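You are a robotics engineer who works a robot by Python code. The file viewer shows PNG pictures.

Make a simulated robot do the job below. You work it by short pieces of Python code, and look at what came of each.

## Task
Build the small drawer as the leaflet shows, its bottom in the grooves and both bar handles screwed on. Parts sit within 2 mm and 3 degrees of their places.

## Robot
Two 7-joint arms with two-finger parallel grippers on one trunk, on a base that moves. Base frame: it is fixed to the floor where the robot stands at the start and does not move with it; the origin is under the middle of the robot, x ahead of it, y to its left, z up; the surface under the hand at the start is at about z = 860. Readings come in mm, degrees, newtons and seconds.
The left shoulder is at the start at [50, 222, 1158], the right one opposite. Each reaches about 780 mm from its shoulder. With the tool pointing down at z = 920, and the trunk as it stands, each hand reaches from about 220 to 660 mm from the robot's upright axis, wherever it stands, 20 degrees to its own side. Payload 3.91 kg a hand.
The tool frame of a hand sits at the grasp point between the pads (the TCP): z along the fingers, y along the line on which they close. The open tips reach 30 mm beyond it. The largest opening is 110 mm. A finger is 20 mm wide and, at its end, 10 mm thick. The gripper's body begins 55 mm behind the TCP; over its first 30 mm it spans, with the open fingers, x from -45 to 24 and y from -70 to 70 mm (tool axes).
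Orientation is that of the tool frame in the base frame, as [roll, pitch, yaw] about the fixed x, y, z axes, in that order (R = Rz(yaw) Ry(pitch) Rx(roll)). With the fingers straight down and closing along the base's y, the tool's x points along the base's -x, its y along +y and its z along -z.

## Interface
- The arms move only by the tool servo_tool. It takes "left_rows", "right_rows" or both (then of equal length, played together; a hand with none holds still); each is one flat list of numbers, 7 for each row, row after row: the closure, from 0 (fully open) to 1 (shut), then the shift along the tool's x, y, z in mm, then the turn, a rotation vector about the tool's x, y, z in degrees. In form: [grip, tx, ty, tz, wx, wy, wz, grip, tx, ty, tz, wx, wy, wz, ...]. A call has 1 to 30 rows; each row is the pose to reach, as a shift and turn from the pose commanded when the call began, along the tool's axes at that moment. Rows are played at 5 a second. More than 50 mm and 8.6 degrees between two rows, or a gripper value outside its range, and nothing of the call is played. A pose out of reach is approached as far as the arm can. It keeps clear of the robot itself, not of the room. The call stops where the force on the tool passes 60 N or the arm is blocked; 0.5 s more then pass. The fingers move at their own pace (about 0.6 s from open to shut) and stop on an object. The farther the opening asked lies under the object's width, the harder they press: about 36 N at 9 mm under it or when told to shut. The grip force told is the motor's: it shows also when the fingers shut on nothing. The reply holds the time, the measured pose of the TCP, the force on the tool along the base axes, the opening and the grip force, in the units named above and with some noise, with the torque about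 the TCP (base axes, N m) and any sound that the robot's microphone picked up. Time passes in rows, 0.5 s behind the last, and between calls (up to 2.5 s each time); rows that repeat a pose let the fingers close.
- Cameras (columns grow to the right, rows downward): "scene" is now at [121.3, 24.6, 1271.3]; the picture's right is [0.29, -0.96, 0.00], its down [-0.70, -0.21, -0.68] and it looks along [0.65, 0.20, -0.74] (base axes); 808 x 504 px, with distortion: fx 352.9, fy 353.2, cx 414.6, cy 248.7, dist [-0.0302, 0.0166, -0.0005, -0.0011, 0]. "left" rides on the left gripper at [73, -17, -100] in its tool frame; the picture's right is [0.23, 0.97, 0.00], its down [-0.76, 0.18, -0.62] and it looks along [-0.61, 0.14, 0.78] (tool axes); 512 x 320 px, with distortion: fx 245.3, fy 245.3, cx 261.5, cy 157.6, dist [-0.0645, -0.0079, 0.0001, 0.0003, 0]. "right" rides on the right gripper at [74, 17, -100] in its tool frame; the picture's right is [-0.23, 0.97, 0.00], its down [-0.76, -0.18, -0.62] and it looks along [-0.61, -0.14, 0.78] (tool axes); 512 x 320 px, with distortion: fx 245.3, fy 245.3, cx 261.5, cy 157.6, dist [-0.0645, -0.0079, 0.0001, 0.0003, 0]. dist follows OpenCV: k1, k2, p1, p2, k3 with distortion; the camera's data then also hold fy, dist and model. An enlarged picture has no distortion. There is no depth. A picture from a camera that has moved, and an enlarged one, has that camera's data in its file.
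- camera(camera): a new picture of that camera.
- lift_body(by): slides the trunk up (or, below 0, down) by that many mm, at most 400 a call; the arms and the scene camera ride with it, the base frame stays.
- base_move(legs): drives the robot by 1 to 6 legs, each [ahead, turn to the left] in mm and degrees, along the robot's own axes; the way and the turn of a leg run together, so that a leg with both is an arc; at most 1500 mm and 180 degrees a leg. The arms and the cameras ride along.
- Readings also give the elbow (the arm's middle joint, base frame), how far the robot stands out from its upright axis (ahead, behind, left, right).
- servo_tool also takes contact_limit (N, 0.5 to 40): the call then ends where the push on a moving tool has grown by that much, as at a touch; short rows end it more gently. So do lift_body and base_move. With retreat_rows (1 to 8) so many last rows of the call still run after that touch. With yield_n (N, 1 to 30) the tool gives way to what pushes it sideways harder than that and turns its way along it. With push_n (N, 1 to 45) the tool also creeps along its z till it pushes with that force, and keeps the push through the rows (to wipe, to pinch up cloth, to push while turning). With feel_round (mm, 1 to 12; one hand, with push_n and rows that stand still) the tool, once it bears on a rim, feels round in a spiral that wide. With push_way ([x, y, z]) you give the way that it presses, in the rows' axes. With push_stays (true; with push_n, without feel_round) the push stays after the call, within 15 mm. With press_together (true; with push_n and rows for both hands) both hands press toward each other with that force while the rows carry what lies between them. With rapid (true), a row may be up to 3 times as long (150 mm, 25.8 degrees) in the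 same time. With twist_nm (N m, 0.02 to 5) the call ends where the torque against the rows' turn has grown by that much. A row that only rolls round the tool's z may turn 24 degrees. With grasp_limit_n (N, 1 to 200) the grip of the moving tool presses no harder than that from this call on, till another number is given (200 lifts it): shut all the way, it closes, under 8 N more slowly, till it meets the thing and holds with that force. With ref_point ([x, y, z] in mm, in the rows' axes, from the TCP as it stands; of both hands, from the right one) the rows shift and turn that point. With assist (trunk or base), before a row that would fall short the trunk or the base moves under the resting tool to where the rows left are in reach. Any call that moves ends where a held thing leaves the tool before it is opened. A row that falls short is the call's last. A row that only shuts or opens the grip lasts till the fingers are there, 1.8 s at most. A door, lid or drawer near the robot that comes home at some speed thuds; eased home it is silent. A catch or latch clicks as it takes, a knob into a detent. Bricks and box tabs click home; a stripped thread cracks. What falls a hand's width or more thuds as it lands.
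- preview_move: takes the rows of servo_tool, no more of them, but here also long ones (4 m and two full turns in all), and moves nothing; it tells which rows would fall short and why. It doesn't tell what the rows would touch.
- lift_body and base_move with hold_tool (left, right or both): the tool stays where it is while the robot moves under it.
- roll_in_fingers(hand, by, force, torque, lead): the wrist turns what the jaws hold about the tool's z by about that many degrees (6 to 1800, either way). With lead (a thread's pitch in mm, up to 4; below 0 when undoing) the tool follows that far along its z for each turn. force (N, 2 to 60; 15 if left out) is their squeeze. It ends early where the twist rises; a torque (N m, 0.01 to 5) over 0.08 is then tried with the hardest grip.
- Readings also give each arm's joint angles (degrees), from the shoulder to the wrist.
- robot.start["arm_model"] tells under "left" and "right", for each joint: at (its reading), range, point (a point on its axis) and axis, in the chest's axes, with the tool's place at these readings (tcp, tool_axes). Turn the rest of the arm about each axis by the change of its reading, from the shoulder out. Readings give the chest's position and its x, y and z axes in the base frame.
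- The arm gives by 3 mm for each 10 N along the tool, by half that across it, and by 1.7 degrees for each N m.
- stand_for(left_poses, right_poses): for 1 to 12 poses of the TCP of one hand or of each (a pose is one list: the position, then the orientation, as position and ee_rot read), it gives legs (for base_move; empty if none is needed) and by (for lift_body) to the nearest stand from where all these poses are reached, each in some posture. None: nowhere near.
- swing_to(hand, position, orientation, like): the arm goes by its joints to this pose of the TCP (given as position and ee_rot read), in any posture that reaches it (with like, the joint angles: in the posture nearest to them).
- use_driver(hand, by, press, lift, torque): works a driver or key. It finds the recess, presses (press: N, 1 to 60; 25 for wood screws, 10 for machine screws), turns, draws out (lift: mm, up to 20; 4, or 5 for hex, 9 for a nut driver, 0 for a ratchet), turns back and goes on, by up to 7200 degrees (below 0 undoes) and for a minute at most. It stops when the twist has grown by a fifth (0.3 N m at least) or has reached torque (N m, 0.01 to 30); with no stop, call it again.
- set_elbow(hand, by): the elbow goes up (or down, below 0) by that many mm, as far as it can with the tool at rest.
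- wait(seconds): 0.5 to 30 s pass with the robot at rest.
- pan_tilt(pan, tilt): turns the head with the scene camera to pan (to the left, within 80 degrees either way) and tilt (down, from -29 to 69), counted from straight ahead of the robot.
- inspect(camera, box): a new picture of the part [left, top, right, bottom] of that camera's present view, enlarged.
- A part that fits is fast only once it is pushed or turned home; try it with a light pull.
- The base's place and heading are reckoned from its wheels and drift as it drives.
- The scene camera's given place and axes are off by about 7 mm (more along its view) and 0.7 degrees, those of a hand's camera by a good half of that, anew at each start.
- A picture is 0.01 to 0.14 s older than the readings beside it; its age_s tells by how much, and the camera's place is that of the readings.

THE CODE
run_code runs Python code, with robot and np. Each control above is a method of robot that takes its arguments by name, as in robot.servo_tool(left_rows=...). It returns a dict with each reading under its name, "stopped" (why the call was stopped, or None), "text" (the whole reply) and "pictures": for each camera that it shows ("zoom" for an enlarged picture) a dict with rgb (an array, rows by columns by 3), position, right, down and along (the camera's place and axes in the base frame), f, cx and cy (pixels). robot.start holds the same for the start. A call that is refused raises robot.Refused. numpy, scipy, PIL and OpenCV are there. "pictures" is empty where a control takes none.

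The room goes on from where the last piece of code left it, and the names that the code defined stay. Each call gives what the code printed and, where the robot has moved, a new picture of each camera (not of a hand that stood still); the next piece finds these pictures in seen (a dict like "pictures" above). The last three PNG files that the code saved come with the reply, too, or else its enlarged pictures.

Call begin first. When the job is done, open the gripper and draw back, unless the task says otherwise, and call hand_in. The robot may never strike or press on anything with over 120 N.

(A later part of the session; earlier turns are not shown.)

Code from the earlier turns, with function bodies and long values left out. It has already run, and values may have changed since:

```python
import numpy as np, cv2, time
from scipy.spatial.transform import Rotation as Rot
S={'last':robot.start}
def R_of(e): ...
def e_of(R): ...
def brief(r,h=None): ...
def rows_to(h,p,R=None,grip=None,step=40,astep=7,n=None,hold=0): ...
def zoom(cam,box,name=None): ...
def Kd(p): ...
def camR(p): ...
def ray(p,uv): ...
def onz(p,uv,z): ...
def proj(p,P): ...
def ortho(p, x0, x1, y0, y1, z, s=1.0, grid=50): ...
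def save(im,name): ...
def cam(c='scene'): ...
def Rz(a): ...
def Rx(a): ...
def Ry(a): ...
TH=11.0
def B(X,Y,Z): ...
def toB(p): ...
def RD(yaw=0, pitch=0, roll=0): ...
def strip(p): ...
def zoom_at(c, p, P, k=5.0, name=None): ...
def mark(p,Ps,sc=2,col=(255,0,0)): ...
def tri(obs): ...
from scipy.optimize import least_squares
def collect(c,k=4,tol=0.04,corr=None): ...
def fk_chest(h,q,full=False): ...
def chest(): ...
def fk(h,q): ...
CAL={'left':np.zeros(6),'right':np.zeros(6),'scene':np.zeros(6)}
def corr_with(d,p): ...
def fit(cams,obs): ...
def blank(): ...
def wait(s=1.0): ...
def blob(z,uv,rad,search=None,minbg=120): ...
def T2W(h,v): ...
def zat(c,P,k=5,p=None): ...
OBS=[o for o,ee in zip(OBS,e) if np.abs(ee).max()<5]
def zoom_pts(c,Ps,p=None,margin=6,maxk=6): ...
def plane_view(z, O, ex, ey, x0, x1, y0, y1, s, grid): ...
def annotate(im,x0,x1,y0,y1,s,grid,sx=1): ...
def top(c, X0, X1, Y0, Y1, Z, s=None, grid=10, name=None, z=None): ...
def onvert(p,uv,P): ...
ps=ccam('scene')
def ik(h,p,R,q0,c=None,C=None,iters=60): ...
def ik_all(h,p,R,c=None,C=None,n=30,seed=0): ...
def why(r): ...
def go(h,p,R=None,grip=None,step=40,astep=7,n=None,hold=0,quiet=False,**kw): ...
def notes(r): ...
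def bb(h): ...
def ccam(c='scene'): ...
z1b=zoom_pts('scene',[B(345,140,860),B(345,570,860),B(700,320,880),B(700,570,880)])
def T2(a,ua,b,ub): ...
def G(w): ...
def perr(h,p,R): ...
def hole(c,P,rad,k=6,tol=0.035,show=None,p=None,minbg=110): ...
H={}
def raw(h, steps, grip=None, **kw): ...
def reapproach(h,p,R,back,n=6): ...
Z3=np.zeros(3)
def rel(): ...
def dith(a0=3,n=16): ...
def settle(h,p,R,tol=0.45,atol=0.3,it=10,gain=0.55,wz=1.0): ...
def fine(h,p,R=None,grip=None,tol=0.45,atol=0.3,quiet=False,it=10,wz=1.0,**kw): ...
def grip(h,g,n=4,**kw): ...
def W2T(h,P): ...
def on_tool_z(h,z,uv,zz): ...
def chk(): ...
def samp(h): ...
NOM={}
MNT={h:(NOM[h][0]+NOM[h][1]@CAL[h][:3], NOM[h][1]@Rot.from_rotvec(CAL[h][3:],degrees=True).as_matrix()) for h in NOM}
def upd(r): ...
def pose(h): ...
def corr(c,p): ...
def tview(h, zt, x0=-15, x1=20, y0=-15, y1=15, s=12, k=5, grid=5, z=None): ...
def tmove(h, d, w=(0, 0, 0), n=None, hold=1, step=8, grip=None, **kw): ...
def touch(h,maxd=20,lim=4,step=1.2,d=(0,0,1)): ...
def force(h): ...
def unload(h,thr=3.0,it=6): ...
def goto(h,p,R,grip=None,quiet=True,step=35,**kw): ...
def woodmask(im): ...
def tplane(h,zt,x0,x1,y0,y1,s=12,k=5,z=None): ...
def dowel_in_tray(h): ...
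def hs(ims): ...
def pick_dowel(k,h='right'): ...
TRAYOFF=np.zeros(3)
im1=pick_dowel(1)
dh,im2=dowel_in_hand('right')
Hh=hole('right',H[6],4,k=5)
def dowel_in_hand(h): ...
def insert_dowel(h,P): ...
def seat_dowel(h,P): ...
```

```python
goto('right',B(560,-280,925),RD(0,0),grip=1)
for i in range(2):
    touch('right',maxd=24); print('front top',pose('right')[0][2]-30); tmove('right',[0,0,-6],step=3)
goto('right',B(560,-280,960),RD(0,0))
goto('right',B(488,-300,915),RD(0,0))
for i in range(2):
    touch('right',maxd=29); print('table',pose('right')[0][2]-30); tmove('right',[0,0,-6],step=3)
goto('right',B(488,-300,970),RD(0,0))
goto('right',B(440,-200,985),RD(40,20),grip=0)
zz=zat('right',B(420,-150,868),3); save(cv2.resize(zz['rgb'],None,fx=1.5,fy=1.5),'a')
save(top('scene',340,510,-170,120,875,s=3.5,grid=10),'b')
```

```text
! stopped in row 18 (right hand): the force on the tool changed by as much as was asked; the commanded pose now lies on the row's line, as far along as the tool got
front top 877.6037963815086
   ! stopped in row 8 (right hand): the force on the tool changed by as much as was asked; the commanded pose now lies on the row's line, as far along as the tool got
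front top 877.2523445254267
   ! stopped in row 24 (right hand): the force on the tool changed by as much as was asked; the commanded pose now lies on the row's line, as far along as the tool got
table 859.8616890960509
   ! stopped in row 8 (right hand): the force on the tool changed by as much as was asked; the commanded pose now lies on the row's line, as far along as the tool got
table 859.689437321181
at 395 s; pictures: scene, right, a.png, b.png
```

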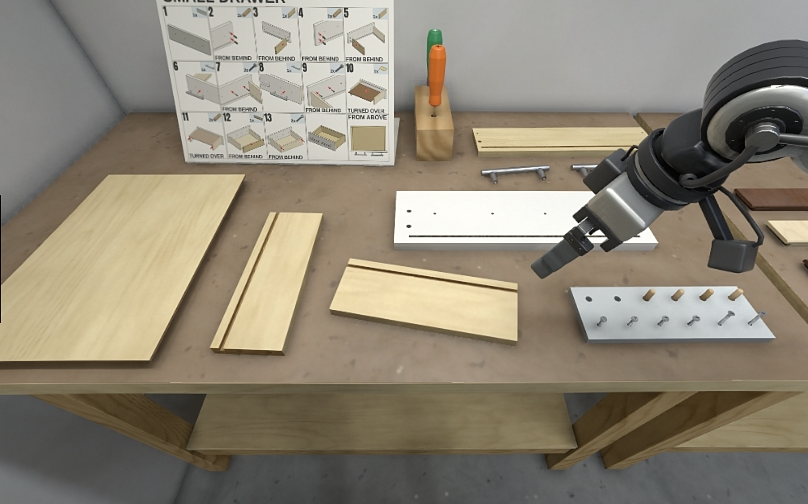

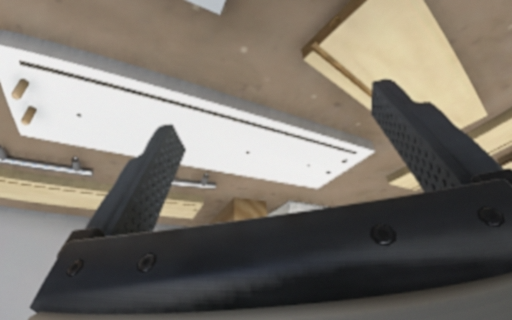

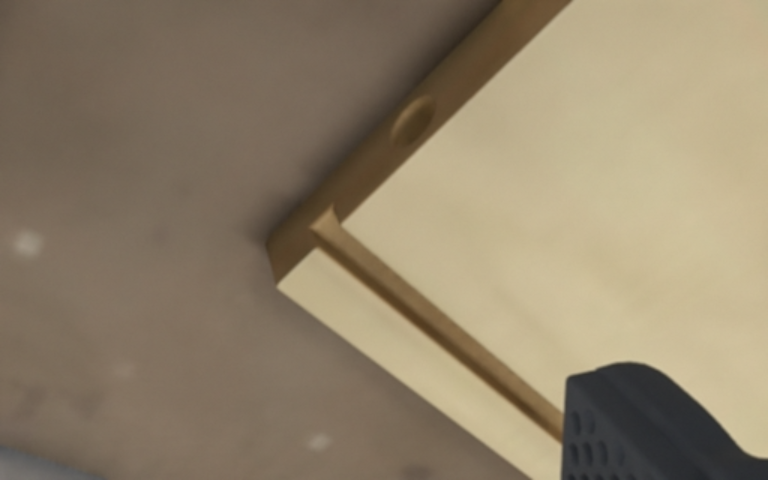

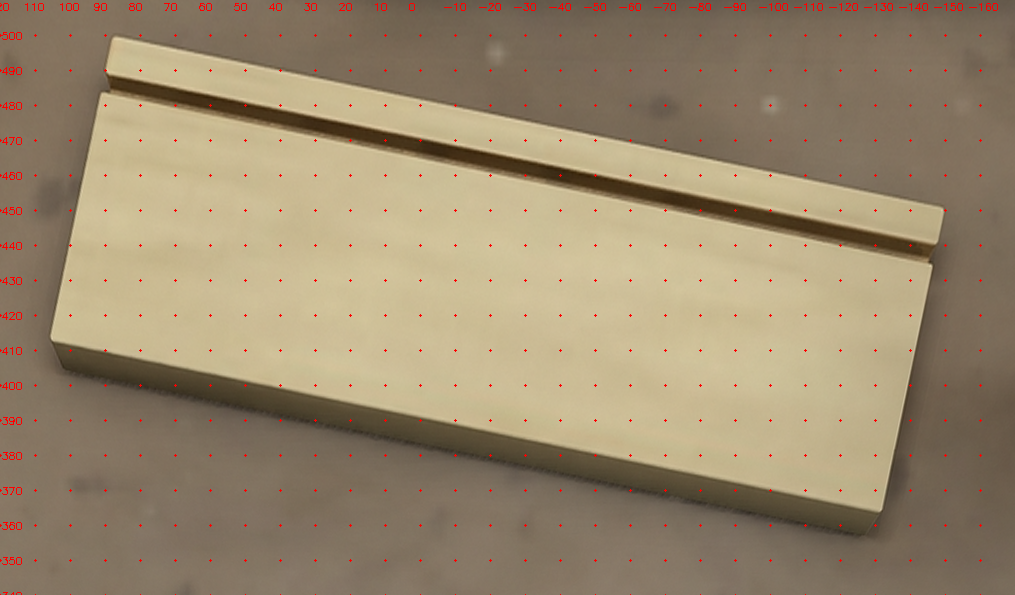

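```python
ZF=877.8
goto('right',B(400,-230,990),RD(50,20),grip=0)
zz=zat('right',B(405,-140,868),2.5); save(cv2.resize(zz['rgb'],None,fx=1.2,fy=1.2),'a')
grip('left',0)
ims=[tview('right',30,0,20,-65,-45),tview('right',30,0,20,45,65),tview('left',30,0,20,-65,-45),tview('left',30,0,20,45,65)]
save(hs(ims),'b'); print(S['st']['right_gripper_width'],S['st']['left_gripper_width'])
```

```text
! right hand out of reach, approached as far as the arm can: row 2 (row 2: joint 7 at its end (1 is at the shoulder); short by 4.0 mm and 1.0 degrees)
109.9 110.0
at 398 s; pictures: scene, right, left, a.png, b.png
```

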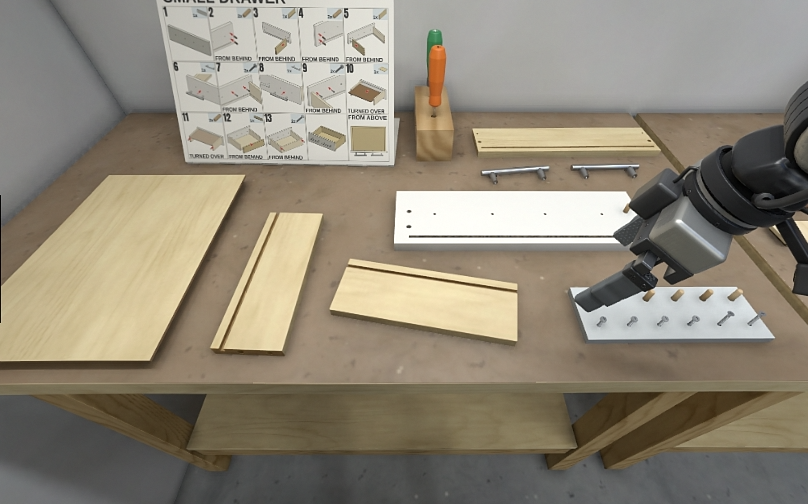

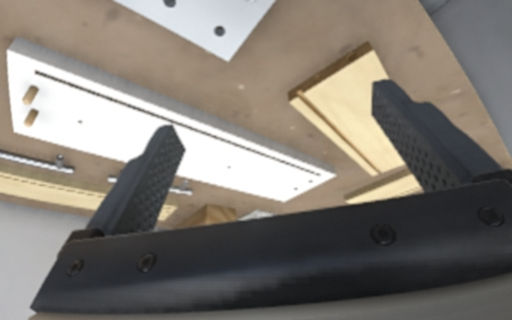

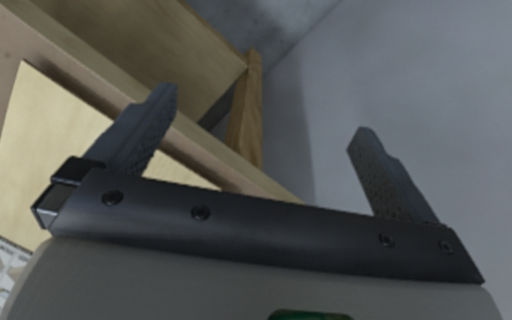

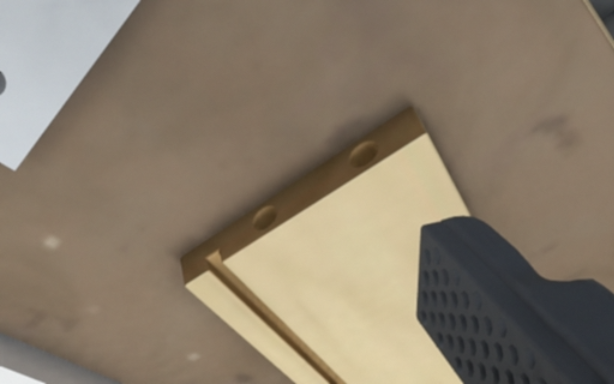

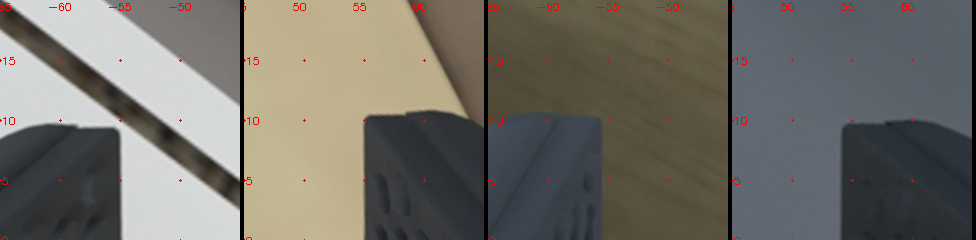

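```python
FT={'right':[((9.3,-55.0,30),(10,-55,30)),((10.4,55.0,30),(10,55,30)),((9.9,-0.05,30),(10,0,30))],
    'left':[((10.2,-55.5,30),(10,-55,30)),((9.7,54.2,30),(10,55,30))]}
def refit(h):
    obs=[o for o in OBS if o[0]==h]
    rays=[((np.array(a)-MNT[h][0])@MNT[h][1],np.array(b,float)) for a,b in FT[h]]
    def model(x):
        u=np.array([(-182,6),(-182,-30),(-140,0),(-44,0),(44,0),(140,0),(182,6),(182,-30)],float)
        c,s=np.cos(x[8]),np.sin(x[8]); X=592+x[6]+u[:,1]*c-u[:,0]*s; Y=-182+x[7]-u[:,0]*c-u[:,1]*s
        return np.c_[X,Y,np.full(8,ZF)]@Rz(TH).T
    def res(x):
        P=model(x); out=[]
        for c,z,uv,i in obs:
            q=corr_with(x[:6],z); cc=(P[i]-q['position'])@camR(q)
            out+=list((np.array([cc[0]/cc[2]*z['f']+z['cx'],cc[1]/cc[2]*z['f']+z['cy']])-uv)*cc[2]/z['f']/1.0)
        t=NOM[h][0]+NOM[h][1]@x[:3]; Rm=NOM[h][1]@Rot.from_rotvec(x[3:6],degrees=True).as_matrix()
        for r_,b in rays:
            cc=(b-t)@Rm; out+=list((cc[:2]/cc[2]-r_[:2]/r_[2])*cc[2]/0.15)
        return np.array(out)
    s=least_squares(res,np.r_[CAL[h],0,0,0]); e=res(s.x)
    print(h,s.x,'rms',np.sqrt(np.mean(e[:2*len(obs)]**2)),e[2*len(obs):]*0.15)
    x=s.x; return x[:6],(NOM[h][0]+NOM[h][1]@x[:3],NOM[h][1]@Rot.from_rotvec(x[3:6],degrees=True).as_matrix()),model(x)
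for h in ('right','left'):
    c_,m_,P_=refit(h); print(MNT[h][0],m_[0]); CAL[h]=c_; MNT[h]=m_
    if h=='right': HP=P_
# scene camera against the same holes
obs=[o for o in OBS if o[0]=='scene']
def res(x):
    out=[]
    for c,z,uv,i in obs:
        q=corr_with(x,z); cc=(HP[i]-q['position'])@camR(q)
        out+=list((np.array([cc[0]/cc[2]*z['f']+z['cx'],cc[1]/cc[2]*z['f']+z['cy']])-uv)*cc[2]/z['f'])
    return np.r_[out,x[:3]/20,x[3:]/2]
s=least_squares(res,CAL['scene']); print(CAL['scene'],s.x,np.sqrt(np.mean(s.fun**2))); CAL['scene']=s.x
```

```text
right [-3.52 -1.29 11.54 -0.13 -0.41 -0.27  0.03 -0.42  0.01] rms 0.6294871761215314 [ 0.08 -0.29 -0.15  0.18  0.06 -0.03]
[ 66.89  11.46 -90.09] [ 68.26  12.04 -89.88]
left [-4.41  0.5   0.1   0.08 -0.25 -0.65 -1.82 -1.01  0.01] rms 0.5794161104492388 [ 0.06 -0.02 -0.04 -0.04]
[ 70.9  -22.84 -99.44] [ 72.06 -20.94 -99.93]
[ 1.93  6.83  6.2  -0.34  0.77  0.61] [ 1.82  6.79  5.27 -0.25  0.78  0.6 ] 0.2498334091139531
at 398 s; pictures: none, as the robot has not moved
```

```python
def unit(v): v=np.array(v,float); return v/np.linalg.norm(v)
def Rzx(z,x):
    z=unit(z); x=unit(np.array(x)-z*(np.array(x)@z)); return np.stack([x,np.cross(z,x),z],1)
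UP=np.array([0,0,1.])
def side_grasp(end,u,n,a=45,d=100,clear=1.2):
    # end: centre of the front end face (mid plane); u: rear->front ; n: groove face normal
    ca,sa=np.cos(np.radians(a)),np.sin(np.radians(a))
    z=-n*ca+u*sa; x=n*sa+u*ca
    tip=end-u*d+n*(clear+10*sa-7.5)
    return tip-30*z,Rzx(z,x)
uB=B(-49,-237,0)/242; endB=B(407.25,-140.5,867.4)
pk,Rk=side_grasp(endB,uB,UP)
dR=[B(595.5,-364.5,ZF),B(559.6,-364.2,ZF)]
endI=dR[1]+B(8.5,0,0)
pi_,Ri=side_grasp(endI+[0,0,25],-UP,B(0,1,0))
print(toB(pk),toB(pi_))
for nm,(p_,R_) in (('pick',(pk,Rk)),('ins',(pi_,Ri))):
  for h in ('right','left'):
    sol=ik_all(h,p_,R_,n=25)
    print(nm,h,len(sol))
    for m,q,pts in sol[:6]: print('  ',round(m),q.round(),'elbow',toB(pts[3]).round())
```

```text
[431.79 -21.79 889.38] [ 568.1  -342.22 1024.01]
pick right 0
pick left 13
   45 [ 49.  28. -65.  99. -93.  65. -47.] elbow [299. 349. 998.]
   45 [ 58.  31. -77.  99. -86.  56. -48.] elbow [ 317.  361. 1034.]
   45 [ 43.  26. -57.  99. -98.  70. -48.] elbow [287. 337. 977.]
   44 [ 43.  25. -56.  99. -98.  71. -48.] elbow [286. 336. 975.]
   43 [ 42.  25. -55.  99. -99.  72. -48.] elbow [283. 333. 971.]
   31 [  32.   16.  -41.   99. -109.   84.  -51.] elbow [257. 295. 933.]
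ins right 18
   7 [  52.  -16.   19.   79.  106.  103. -126.] elbow [ 330. -144. 1008.]
   6 [  51.  -11.   11.   79.  -67. -109.   56.] elbow [ 330. -169.  999.]
   6 [  51.  -11.   11.   79.  -67. -109.   56.] elbow [ 330. -170.  999.]
   6 [  53.  -17.   20.   79.  -76. -102.   53.] elbow [ 330. -138. 1011.]
   5 [  99.   36. -106.   79.   65. -110.  128.] elbow [ 341. -381. 1202.]
   5 [  98.   36. -106.   79.   64. -110.  128.] elbow [ 341. -381. 1201.]
ins left 0
at 398 s; pictures: none, as the robot has not moved
```

```python
def swing(h,p,R,like=None):
    kw={} if like is None else {'like':[float(x) for x in like]}
    r=upd(robot.swing_to(hand=h,position=[float(x) for x in p],orientation=[float(x) for x in e_of(R)],**kw)); notes(r); bb(h); return r
def prev(h,p,R):
    r=robot.preview_move(**{h+'_rows':rows_to(h,p,R)}); print(r['text'][-350:])
goto('right',B(400,-420,1050),RD(-10,0))
goto('left',B(300,450,1080),RD(10,0))
endI=B(506+8.5,-172,ZF); pi_,Ri=side_grasp(endI+[0,0,25],-UP,B(0,1,0))
for m,q,pts in ik_all('left',pi_,Ri,n=25)[:8]: print('  ',round(m),q.round(),'elbow',toB(pts[3]).round())
for m,q,pts in ik_all('left',pk+[0,0,110],Rk,n=25)[:8]: print('  pk',round(m),q.round(),'elbow',toB(pts[3]).round())
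```

```text
28 [ 73.   5. -69.  76.  89. -63. -28.] elbow [ 378.  231. 1098.]
   26 [  94.    7. -100.   76.  -60.   42.  146.] elbow [ 387.  241. 1195.]
   17 [ 57.  -6. -43.  76.  64. -83. -33.] elbow [ 345.  179. 1029.]
   15 [ 55.  -8. -39.  76.  60. -86. -34.] elbow [ 339.  167. 1021.]
   13 [ 54. -10. -37.  76.  58. -87. -35.] elbow [ 335.  162. 1018.]
   8 [ 50. -15. -29.  76.  49. -92. -39.] elbow [ 321.  136. 1008.]
   1 [ 119.   -7. -139.   76. -163.  -31.  -82.] elbow [ 354.  174. 1306.]
   1 [ 47. -22. -20.  76.  39. -98. -45.] elbow [ 303.  105. 1004.]
  pk 39 [ 64.  31. -65. 105. -84.  68. -37.] elbow [ 331.  359. 1066.]
  pk 39 [ 75.  34. -79. 105. -75.  58. -39.] elbow [ 340.  372. 1111.]
  pk 39 [ 60.  29. -61. 105. -87.  72. -36.] elbow [ 327.  352. 1050.]
  pk 39 [ 57.  28. -57. 105. -89.  74. -36.] elbow [ 324.  347. 1039.]
  pk 38 [ 55.  26. -54. 105. -91.  77. -36.] elbow [ 321.  340. 1029.]
  pk 24 [ 44.  17. -39. 105.  79. -91. 142.] elbow [302. 298. 981.]
  pk 24 [ 110.   28. -123.  105.  -32.   32.  -65.] elbow [ 349.  346. 1258.]
  pk 22 [  43.   15.  -37.  105. -103.   93.  -38.] elbow [298. 288. 973.]
at 403 s; pictures: scene, right, left
```

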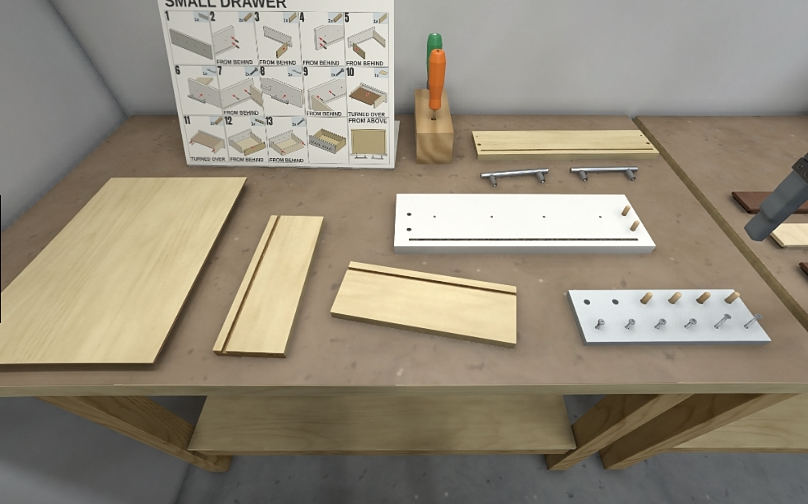

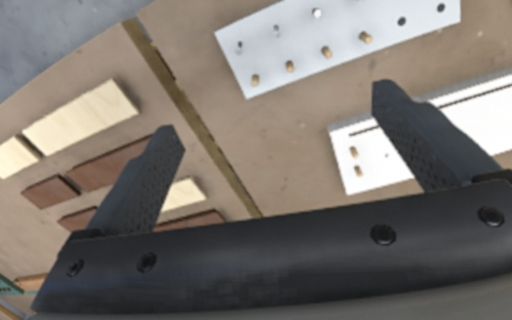

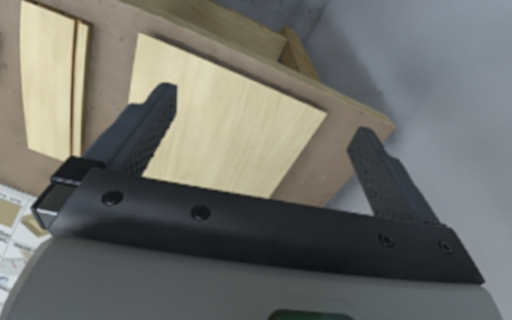

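```python
swing('left',pk+[0,0,90],Rk,like=[80,34,-82,105,105,-58,141])
goto('left',pk+[0,0,45],Rk,quiet=False)
zl=ccam('left')
save(top('left',345,510,-170,30,875,s=4,grid=10,z=zoom_pts('left',[B(x,y,875) for x in (355,480) for y in(-155,-30)])),'a')
```

```text
t=405.9 left pB=[431.4  -22.64 979.53] zB=[-0.14 -0.69 -0.71] xB=[-0.14 -0.69  0.71] F=[-0.5 -0.3 -0.5] T=[ 0.05 -0.02 -0.03] w=110.0 g=0.0 q=[ 73  34 -82 104 104 -56 140]
t=406.7 left pB=[430.9  -21.28 933.66] zB=[-0.14 -0.69 -0.71] xB=[-0.14 -0.69  0.71] F=[-0.2  0.1  0.7] T=[-0.01  0.    0.03] w=110.0 g=0.0 q=[ 68  33 -83 102 101 -53 135]
at 407 s; pictures: scene, left, a.png
```

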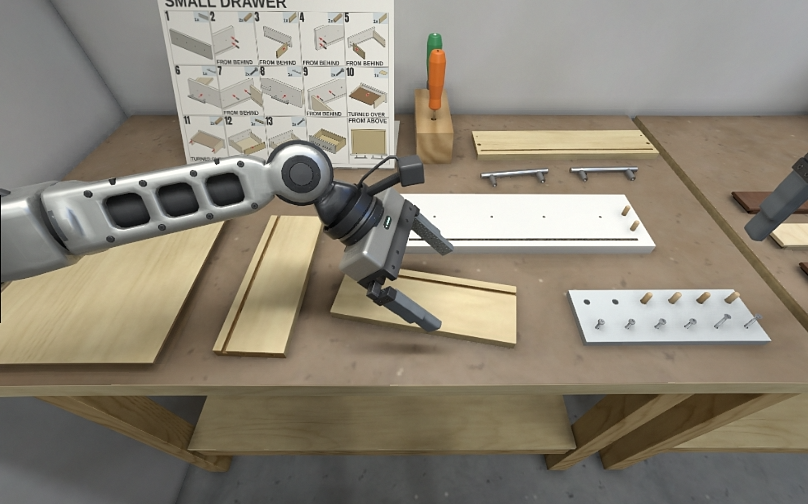

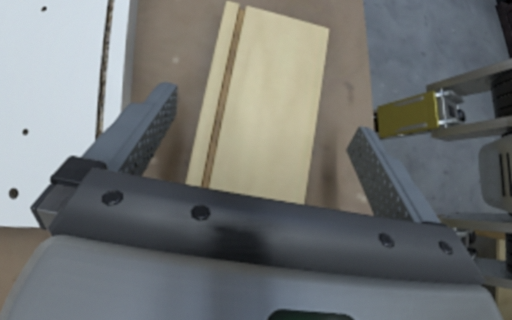

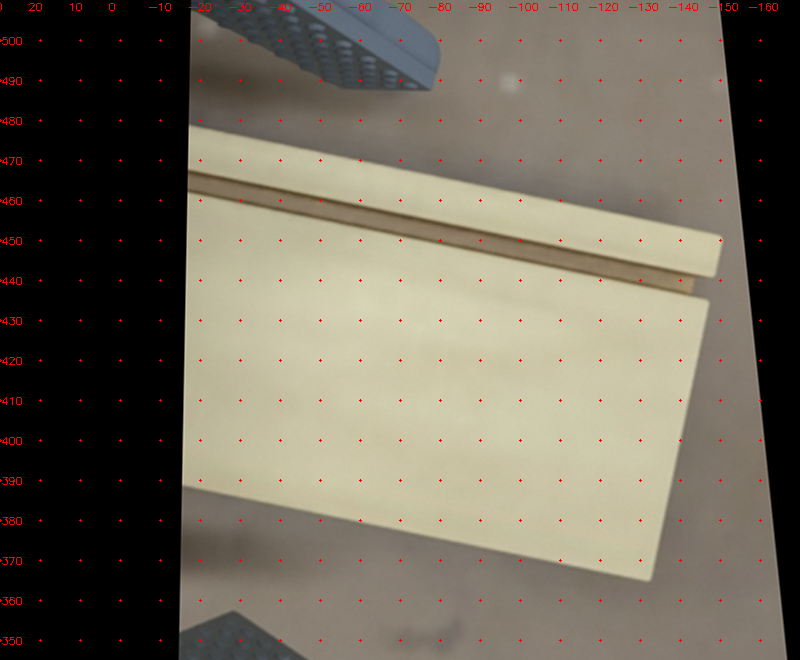

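```python
endB=B(407.9,-141.6,867.4); pk,Rk=side_grasp(endB,uB,UP)
goto('left',pk+[0,0,8],Rk,step=10)
r=raw('left',[([0,0,-(i+1)*0.8],Z3) for i in range(16)],contact_limit=4); bb('left')
raw('left',[([0,0,1.0],Z3)]*2)
grip('left',1,n=6); bb('left')
pg,Rg=pose('left')
save(top('left',345,510,-170,-10,875,s=4,grid=10,z=ccam('left')),'a')
raw('left',[([0,0,3*(i+1)],Z3) for i in range(5)]+[([0,0,15+15*(i+1)],Z3) for i in range(8)]); bb('left')
```

```text
! stopped in row 16 (left hand): the force on the tool changed by as much as was asked; the commanded pose now lies on the row's line, as far along as the tool got
t=412.0 left pB=[432.91 -22.77 887.61] zB=[-0.14 -0.69 -0.71] xB=[-0.14 -0.69  0.71] F=[-0.2 -0.5  1.3] T=[-0.    0.04  0.  ] w=110.0 g=0.0 q=[ 63  32 -85  97  99 -50 131]
t=414.1 left pB=[433.07 -22.35 887.96] zB=[-0.14 -0.69 -0.71] xB=[-0.14 -0.69  0.71] F=[ 0.2 -0.4  0.2] T=[ 0.01 -0.02  0.01] w=89.9 g=35.5 q=[ 63  32 -85  97  99 -50 130]
t=417.2 left pB=[ 432.4   -22.38 1024.67] zB=[-0.14 -0.69 -0.71] xB=[-0.14 -0.69  0.71] F=[-0.7 -0.1 -2.2] T=[0.   0.   0.01] w=89.9 g=36.5 q=[ 77  34 -77 105 106 -60 143]
at 417 s; pictures: scene, left, a.png
```

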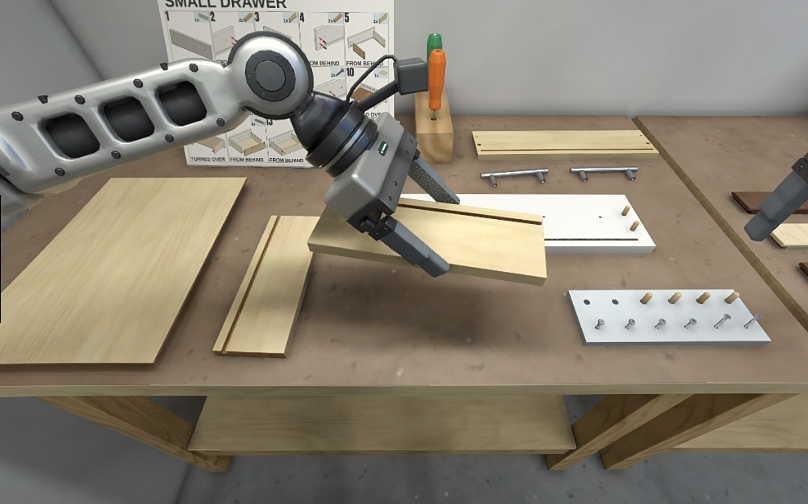

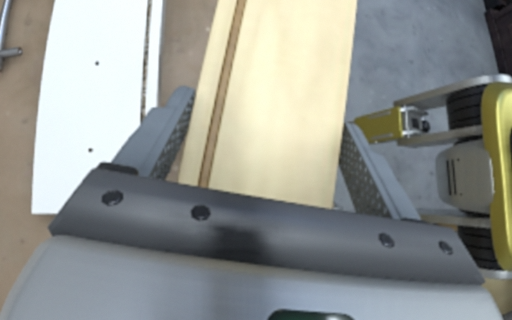

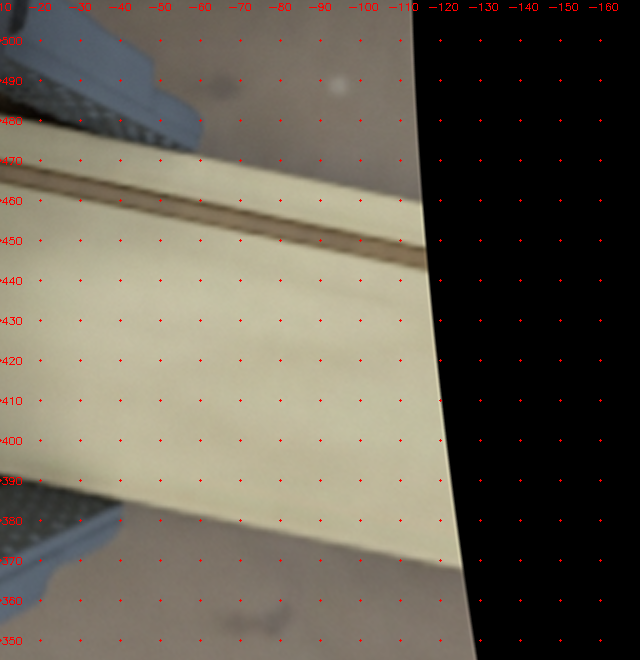

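```python
def frame_in_tool(pg,Rg,O,Rp): return Rg.T@(O-pg), Rg.T@Rp
def part_world(h,inh):
    p,R=pose(h); return p+R@inh[0], R@inh[1]
def tool_for(inh,O,Rp):
    R=Rp@inh[1].T; return O-R@inh[0], R
# part axes: columns u (rear->front), g (toward groove edge), n (groove face)
gB=np.cross(UP,uB); INB=frame_in_tool(pg,Rg,endB,np.stack([uB,gB,UP],1)); print(INB, toB(gB))
refL=cam('left')['rgb']
raw('left',[([0,0,20*(i+1)],Z3) for i in range(3)])
tmove('left',[0,0,0],[0,0,170],n=22); bb('left')
RI_B=np.stack([-UP,B(-1,0,0),B(0,1,0)],1)
pw,Rw=tool_for(INB,B(480,420,1010),RI_B)
prev('left',pw,Rw)
```

```text
(array([ 71.55,   0.42, 100.78]), array([[ 0.71, -0.  ,  0.71],
       [-0.  , -1.  , -0.  ],
       [ 0.71,  0.  , -0.71]])) [ 0.98 -0.2   0.  ]
t=422.9 left pB=[ 432.53  -22.08 1082.85] zB=[-0.14 -0.69 -0.71] xB=[-0.03  0.72 -0.7 ] F=[ 0.4  0.  -1.6] T=[ 0.07 -0.01  0.  ] w=89.9 g=36.7 q=[ 72  28 -59 105 102 -76 -20]
every row is in reach
at 423 s; pictures: scene, left
```

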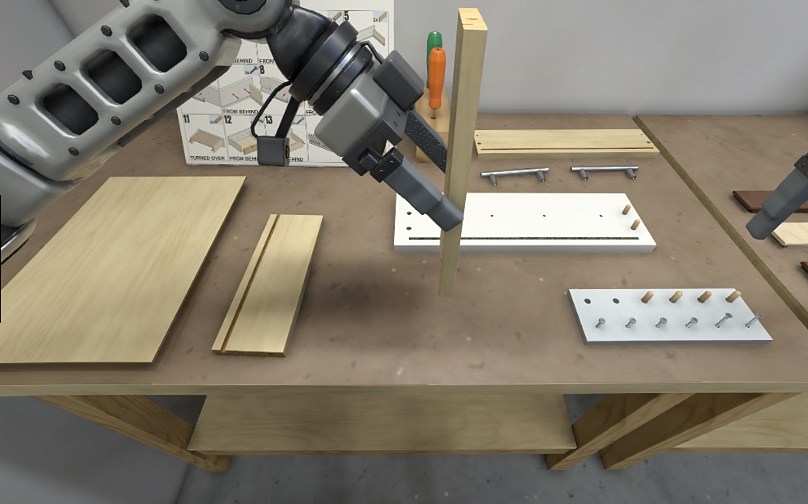

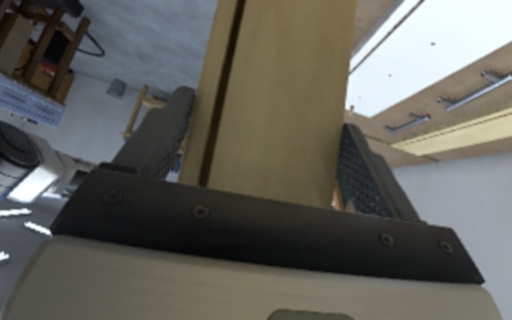

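```python
print('wall',toB(onz(ps,[(195,455),(176,500)],0)),'bench corner',toB(onz(z1b,(57,184),860)))
pw,Rw=tool_for(INB,B(470,360,1010),RI_B)
goto('left',pw,Rw,quiet=False)
uA=unit(B(360.5-604,243-230.6,0)); endA=B(357.8,198.5,867.4)
RA=Rzx(-UP,uA); pA=endA-uA*112; pA[2]=891.5
prev('right',B(420,-100,1040),RD(0,0))
goto('right',B(420,-100,1040),RD(0,0),grip=0)
goto('right',pA+[0,0,60],RA,quiet=False)
save(top('right',345,620,130,260,875,s=3,grid=10,z=ccam('right')),'a')
```

```text
wall [[381.52 693.07   0.  ]
 [263.95 702.1    0.  ]] bench corner [327.27 674.85 860.  ]
t=426.2 left pB=[ 468.56  380.2  1131.9 ] zB=[ 0.   -0.71 -0.7 ] xB=[ 0.    0.7  -0.71] F=[-0.3 -0.5 -1.6] T=[ 0.06 -0.   -0.02] w=89.9 g=35.9 q=[  66   68  -37   76  121 -108  -71]
every row is in reach
   ! right hand out of reach, approached as far as the arm can: row 9 (row 9: joint 2 at its end (1 is at the shoulder); short by 10.0 mm and 0.0 degrees)
   !! far from the aim [ 2.17 11.9  -3.28] [-0.03 -0.11  0.  ]
t=431.8 right pB=[467.48 180.9  954.78] zB=[-0.  0. -1.] xB=[-1.    0.05  0.  ] F=[-0.4  0.1 -0.4] T=[ 0.02  0.01 -0.02] w=109.9 g=0.0 q=[  89  -24  -96   47  -87   85 -106]
at 432 s; pictures: scene, right, left, a.png
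```

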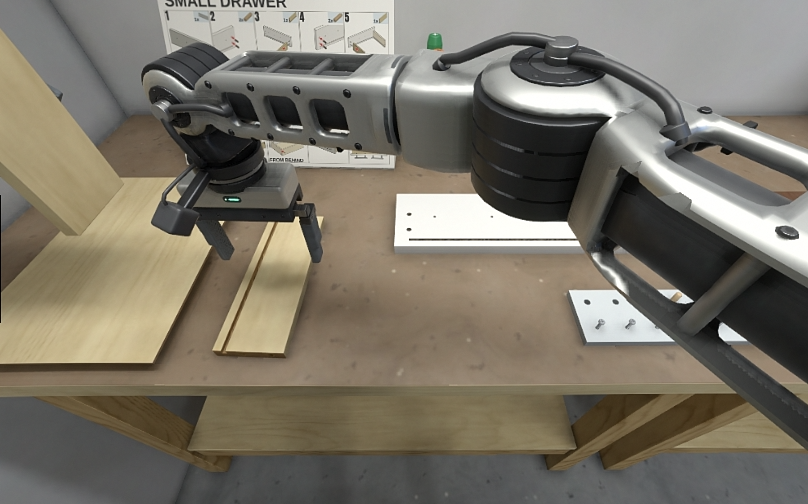

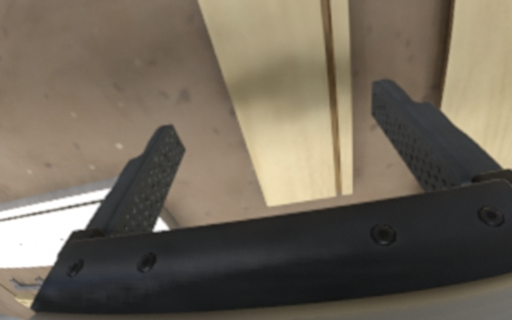

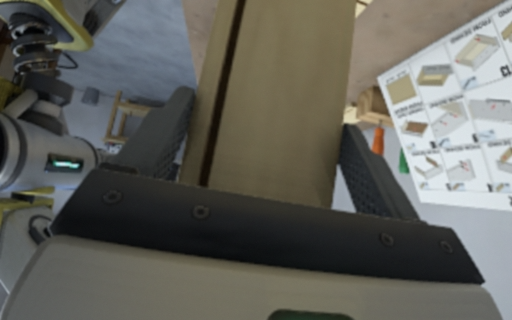

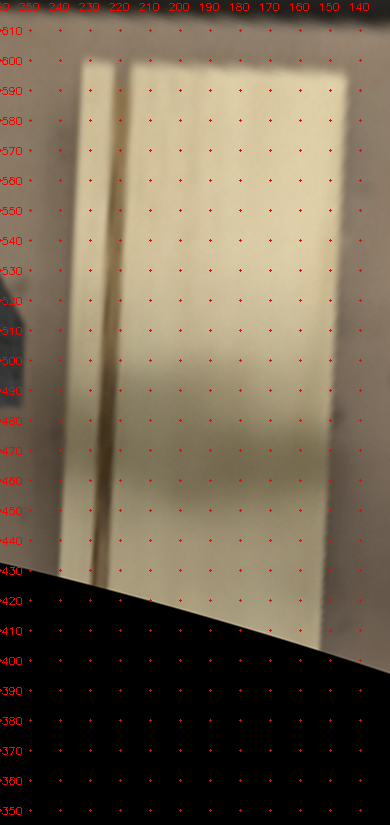

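```python
goto('right',B(460,150,955),RA)
r=upd(robot.base_move(legs=[[0,5]],hold_tool='left')); notes(r); print(S['st']['robot x, y, heading'], S['st']['stands out']); bb('left')
pA=B(472,194,891.5)
goto('right',pA+[0,0,45],RA,quiet=False)
save(top('right',420,620,130,260,875,s=3,grid=10,z=ccam('right')),'a')
```

```text
[38.6, 9.2, 16.3] [527.0, 293.0, 538.0, 293.0]
t=434.9 left pB=[ 469.94  379.61 1132.13] zB=[ 0.01 -0.71 -0.71] xB=[-0.    0.71 -0.71] F=[-0.4 -0.4 -2.1] T=[ 0.03 -0.01  0.  ] w=89.9 g=35.8 q=[  73   59  -43   71  118 -110  -71]
t=436.4 right pB=[472.01 194.04 936.45] zB=[ 0.  0. -1.] xB=[-1.    0.05 -0.  ] F=[-0.6 -0.5 -0.3] T=[ 0.03  0.01 -0.03] w=109.9 g=0.0 q=[  87  -20  -97   49  -88   84 -103]
at 436 s; pictures: scene, right, a.png
```

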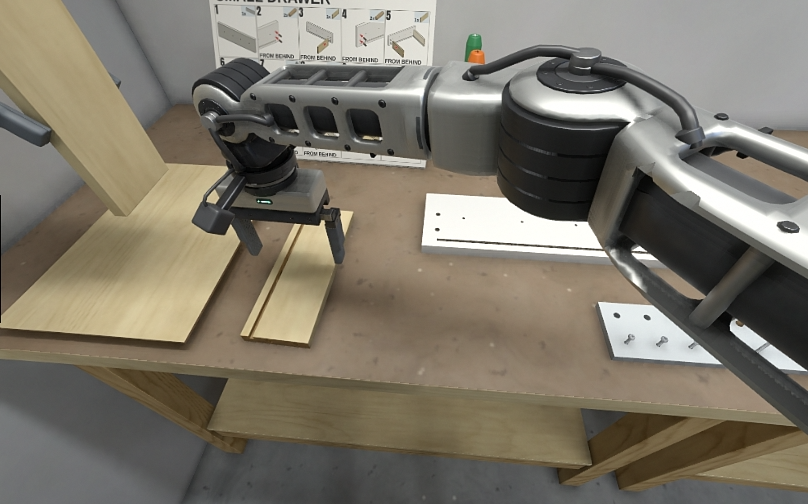

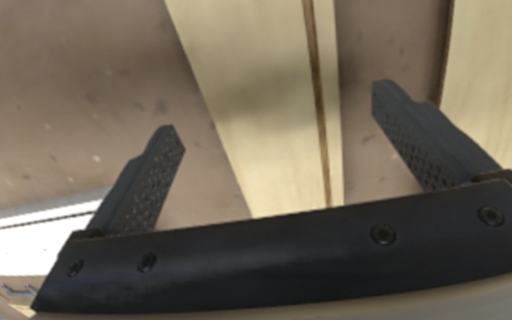

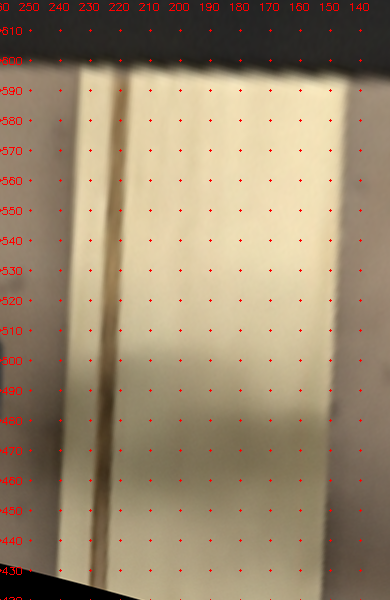

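```python
def vmove(h,dz,step=8,hold=1,**kw):
    n=int(max(1,np.ceil(abs(dz)/step))); return raw(h,[([0,0,dz*min(i+1,n)/n],Z3) for i in range(n+hold)],**kw)
pA=B(472,194.5,892)
goto('right',pA,RA,step=8); grip('right',1,n=6); bb('right')
vmove('right',45,step=6)
RA2=Rzx(-UP,B(0,1,0))
goto('right',B(450,80,940),RA,step=25)
goto('right',B(385,25,930),RA2,step=25,quiet=False)
vmove('right',-30,step=6); r=vmove('right',-14,step=0.8,hold=0,contact_limit=3); bb('right')
grip('right',0); vmove('right',90,step=20)
r=upd(robot.base_move(legs=[[0,-5]],hold_tool='left')); notes(r); print(S['st']['robot x, y, heading'])
goto('right',B(520,-364,980),RD(-90,0),grip=G(70),quiet=False)
```

```text
t=440.2 right pB=[472.39 193.77 893.2 ] zB=[ 0. -0. -1.] xB=[-1.    0.06 -0.  ] F=[-0.4 -0.5  0.6] T=[0.02 0.04 0.01] w=89.9 g=35.6 q=[  82  -21 -100   46  -90   80 -104]
t=447.8 right pB=[384.54  24.74 930.9 ] zB=[ 0.01 -0.   -1.  ] xB=[ 0.  1. -0.] F=[-0.2  0.4 -2.3] T=[ 0.05 -0.01 -0.03] w=89.9 g=35.8 q=[ 89  17 -99 110 -95  81   9]
   ! stopped in row 13 (right hand): the force on the tool changed by as much as was asked; the commanded pose now lies on the row's line, as far along as the tool got
t=452.9 right pB=[384.29  23.9  893.39] zB=[ 0. -0. -1.] xB=[-0.  1. -0.] F=[ 0.2 -0.4 -2.4] T=[-0.01  0.02 -0.03] w=89.9 g=35.6 q=[  85   16 -103  108  -99   78    8]
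[37.8, 9.9, 11.0]
t=460.7 right pB=[ 521.47 -364.37  979.92] zB=[ 0. -0. -1.] xB=[ 0.  1. -0.] F=[ 0.5 -0.5  0.9] T=[0.03 0.03 0.  ] w=69.5 g=0.0 q=[ 92  61 -95  87 -89  88 -64]
at 461 s; pictures: scene, right
```

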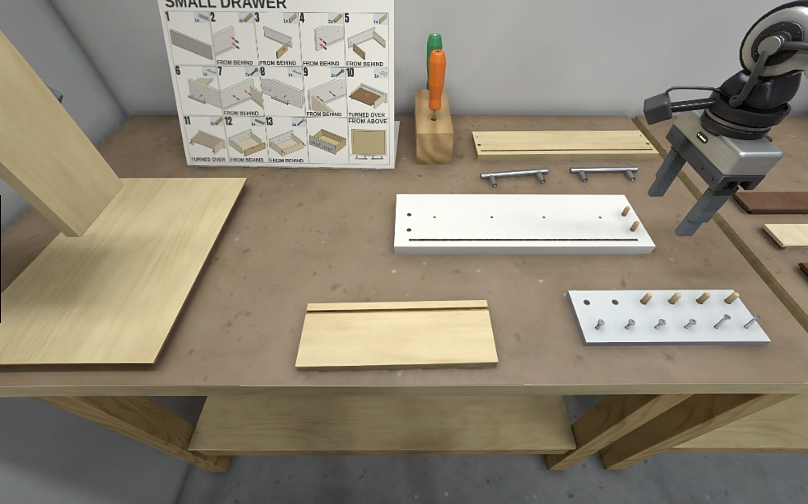

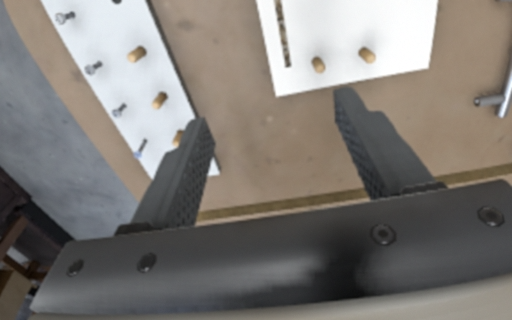

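```python
Pm=B(577.8,-364.3,ZF+32.5)
goto('right',Pm+[0,0,35],RD(-90,0))
save(top('right',545,610,-390,-340,ZF,s=7,grid=5),'a')
goto('right',Pm,RD(-90,0),step=8); grip('right',1,n=6,grasp_limit_n=25); bb('right')
d=B(-54,192,0)
r=raw('right',[(d*(i+1)/28,Z3) for i in range(28)],contact_limit=15); bb('right')
```

```text
t=470.3 right pB=[ 577.72 -363.87  910.23] zB=[ 0. -0. -1.] xB=[ 0.  1. -0.] F=[ 0.5 -0.1 -0.9] T=[-0.07 -0.24  0.02] w=42.5 g=23.0 q=[ 85  48 -97  66 -89  79 -72]
t=479.4 right pB=[ 522.51 -172.91  911.1 ] zB=[-0. -0. -1.] xB=[-0.  1. -0.] F=[ 0.6 -1.  -2.7] T=[-0.01  0.06 -0.03] w=42.2 g=22.4 q=[ 85  38 -98  90 -94  79 -36]
at 480 s; pictures: scene, right, a.png
```

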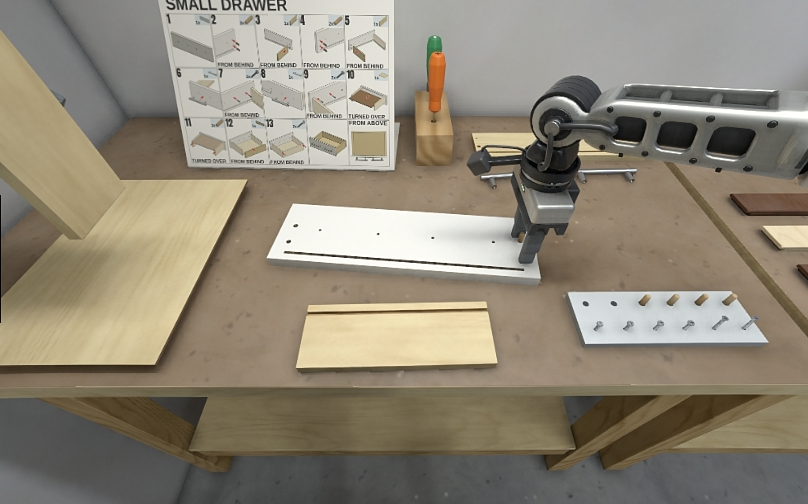

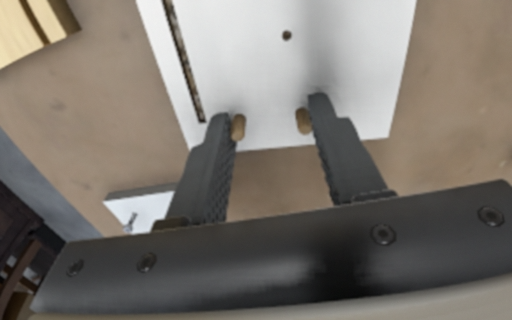

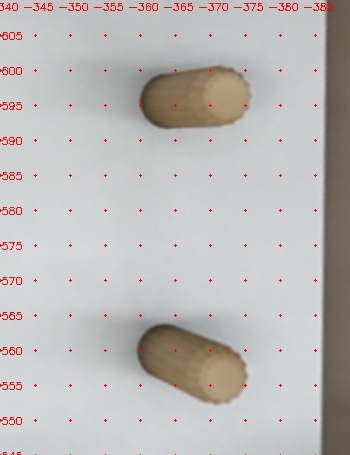

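```python
raw('right',[(Z3,[0,0,0.6*(i+1)]) for i in range(10)]+[(Z3,[0,0,6])]*2); bb('right')
save(top('scene',440,640,-215,240,ZF,s=2,grid=20),'a')
```

```text
t=484.6 right pB=[ 523.22 -172.94  912.05] zB=[-0. -0. -1.] xB=[-0.11  0.99 -0.  ] F=[-0.2 -0.4  0.8] T=[-0.04  0.02  0.28] w=41.7 g=20.1 q=[ 85  38 -98  90 -94  79 -43]
at 486 s; pictures: scene, right, a.png
```

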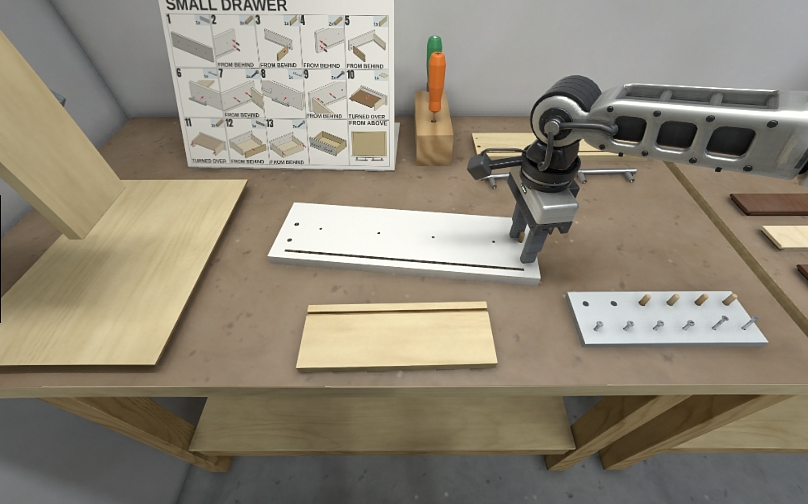

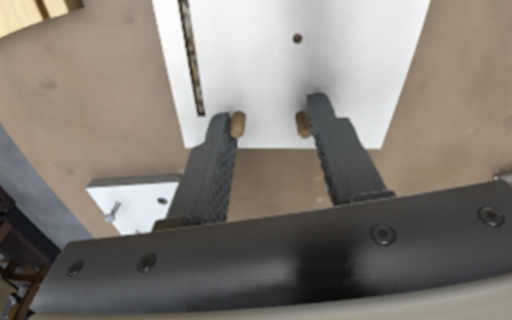

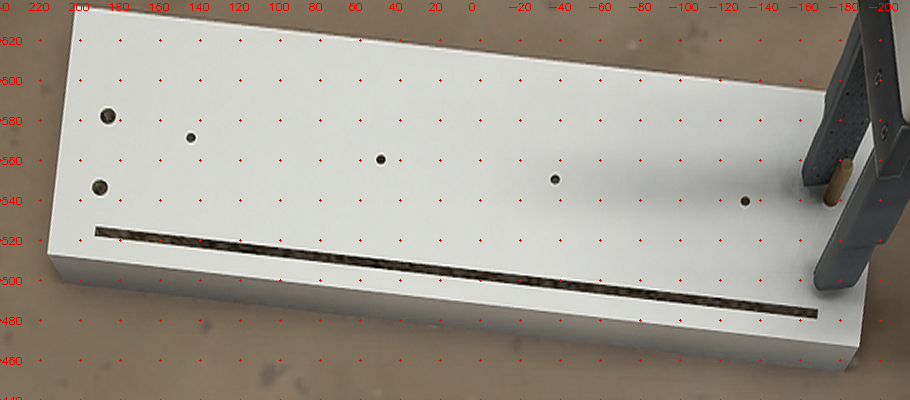

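```python
raw('right',[(Z3,[0,0,-2*(i+1)]) for i in range(6)])
d=B(4,-45,0); raw('right',[(d*(i+1)/10,Z3) for i in range(10)],contact_limit=15); bb('right')
grip('right',G(70),grasp_limit_n=200); vmove('right',60,step=12)
goto('right',B(600,-100,960),RD(0,20),grip=0)
goto('right',B(630,-5,940),RD(0,20),quiet=False)
save(top('scene',440,680,-265,190,ZF,s=2,grid=20),'a')
```

```text
t=493.0 right pB=[ 526.75 -217.93  911.49] zB=[-0.  0. -1.] xB=[0.1  0.99 0.  ] F=[-0.7 -0.3 -2. ] T=[-0.   -0.17  0.11] w=42.6 g=22.8 q=[ 85  43 -97  90 -94  79 -37]
t=501.4 right pB=[629.62  -5.12 940.83] zB=[ 0.34  0.   -0.94] xB=[-0.94  0.   -0.34] F=[ 0.1  0.1 -0.2] T=[ 0.01 -0.05  0.01] w=109.8 g=0.0 q=[  88    5  -99   61 -105   70 -119]
at 501 s; pictures: scene, right, a.png
```

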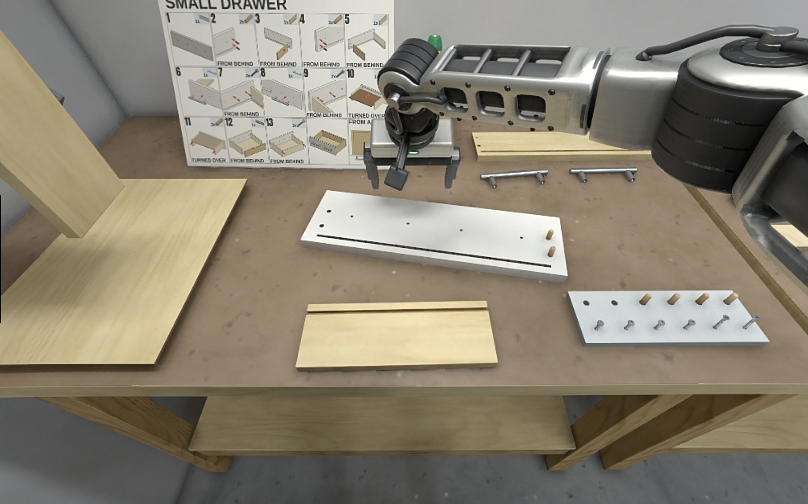

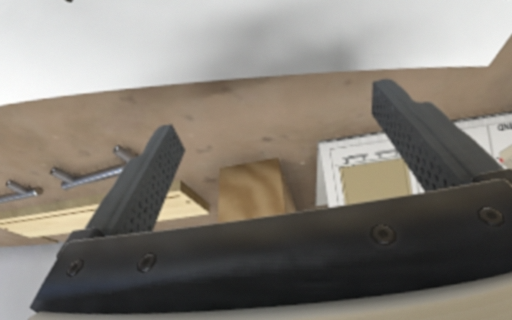

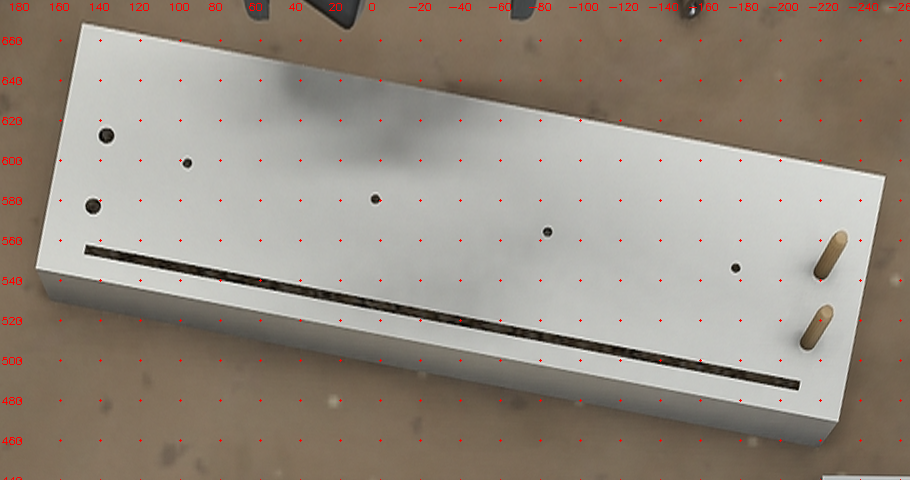

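```python
goto('right',B(668,0,940),RD(0,20))
r=go('right',B(668,0,896),RD(0,20),step=4,contact_limit=5)
if not r['stopped']:
    d=B(-66,0,0); raw('right',[(d*(i+1)/20,Z3) for i in range(20)],contact_limit=12); bb('right')
    raw('right',[(B(6,0,2),Z3),(B(10,0,20),Z3),(B(10,0,50),Z3),(B(10,0,80),Z3)])
    goto('right',B(450,-400,1020),RD(0,10))
    save(top('scene',440,680,-265,190,ZF,s=2,grid=20),'a')
```

```text
t=504.8 right pB=[669.06  -0.78 897.07] zB=[ 0.34 -0.01 -0.94] xB=[-0.94 -0.   -0.34] F=[ 0.4 -0.1  0.3] T=[ 0.    0.01 -0.05] w=109.8 g=0.0 q=[  82   -5  -99   37 -104   64 -132]
t=509.2 right pB=[603.35  -0.17 896.12] zB=[ 0.34 -0.   -0.94] xB=[-0.94  0.   -0.34] F=[2.6 0.7 1.7] T=[ 0.09 -0.04 -0.12] w=109.8 g=0.1 q=[  84    6 -103   67 -109   67 -112]
at 514 s; pictures: scene, right, a.png
```

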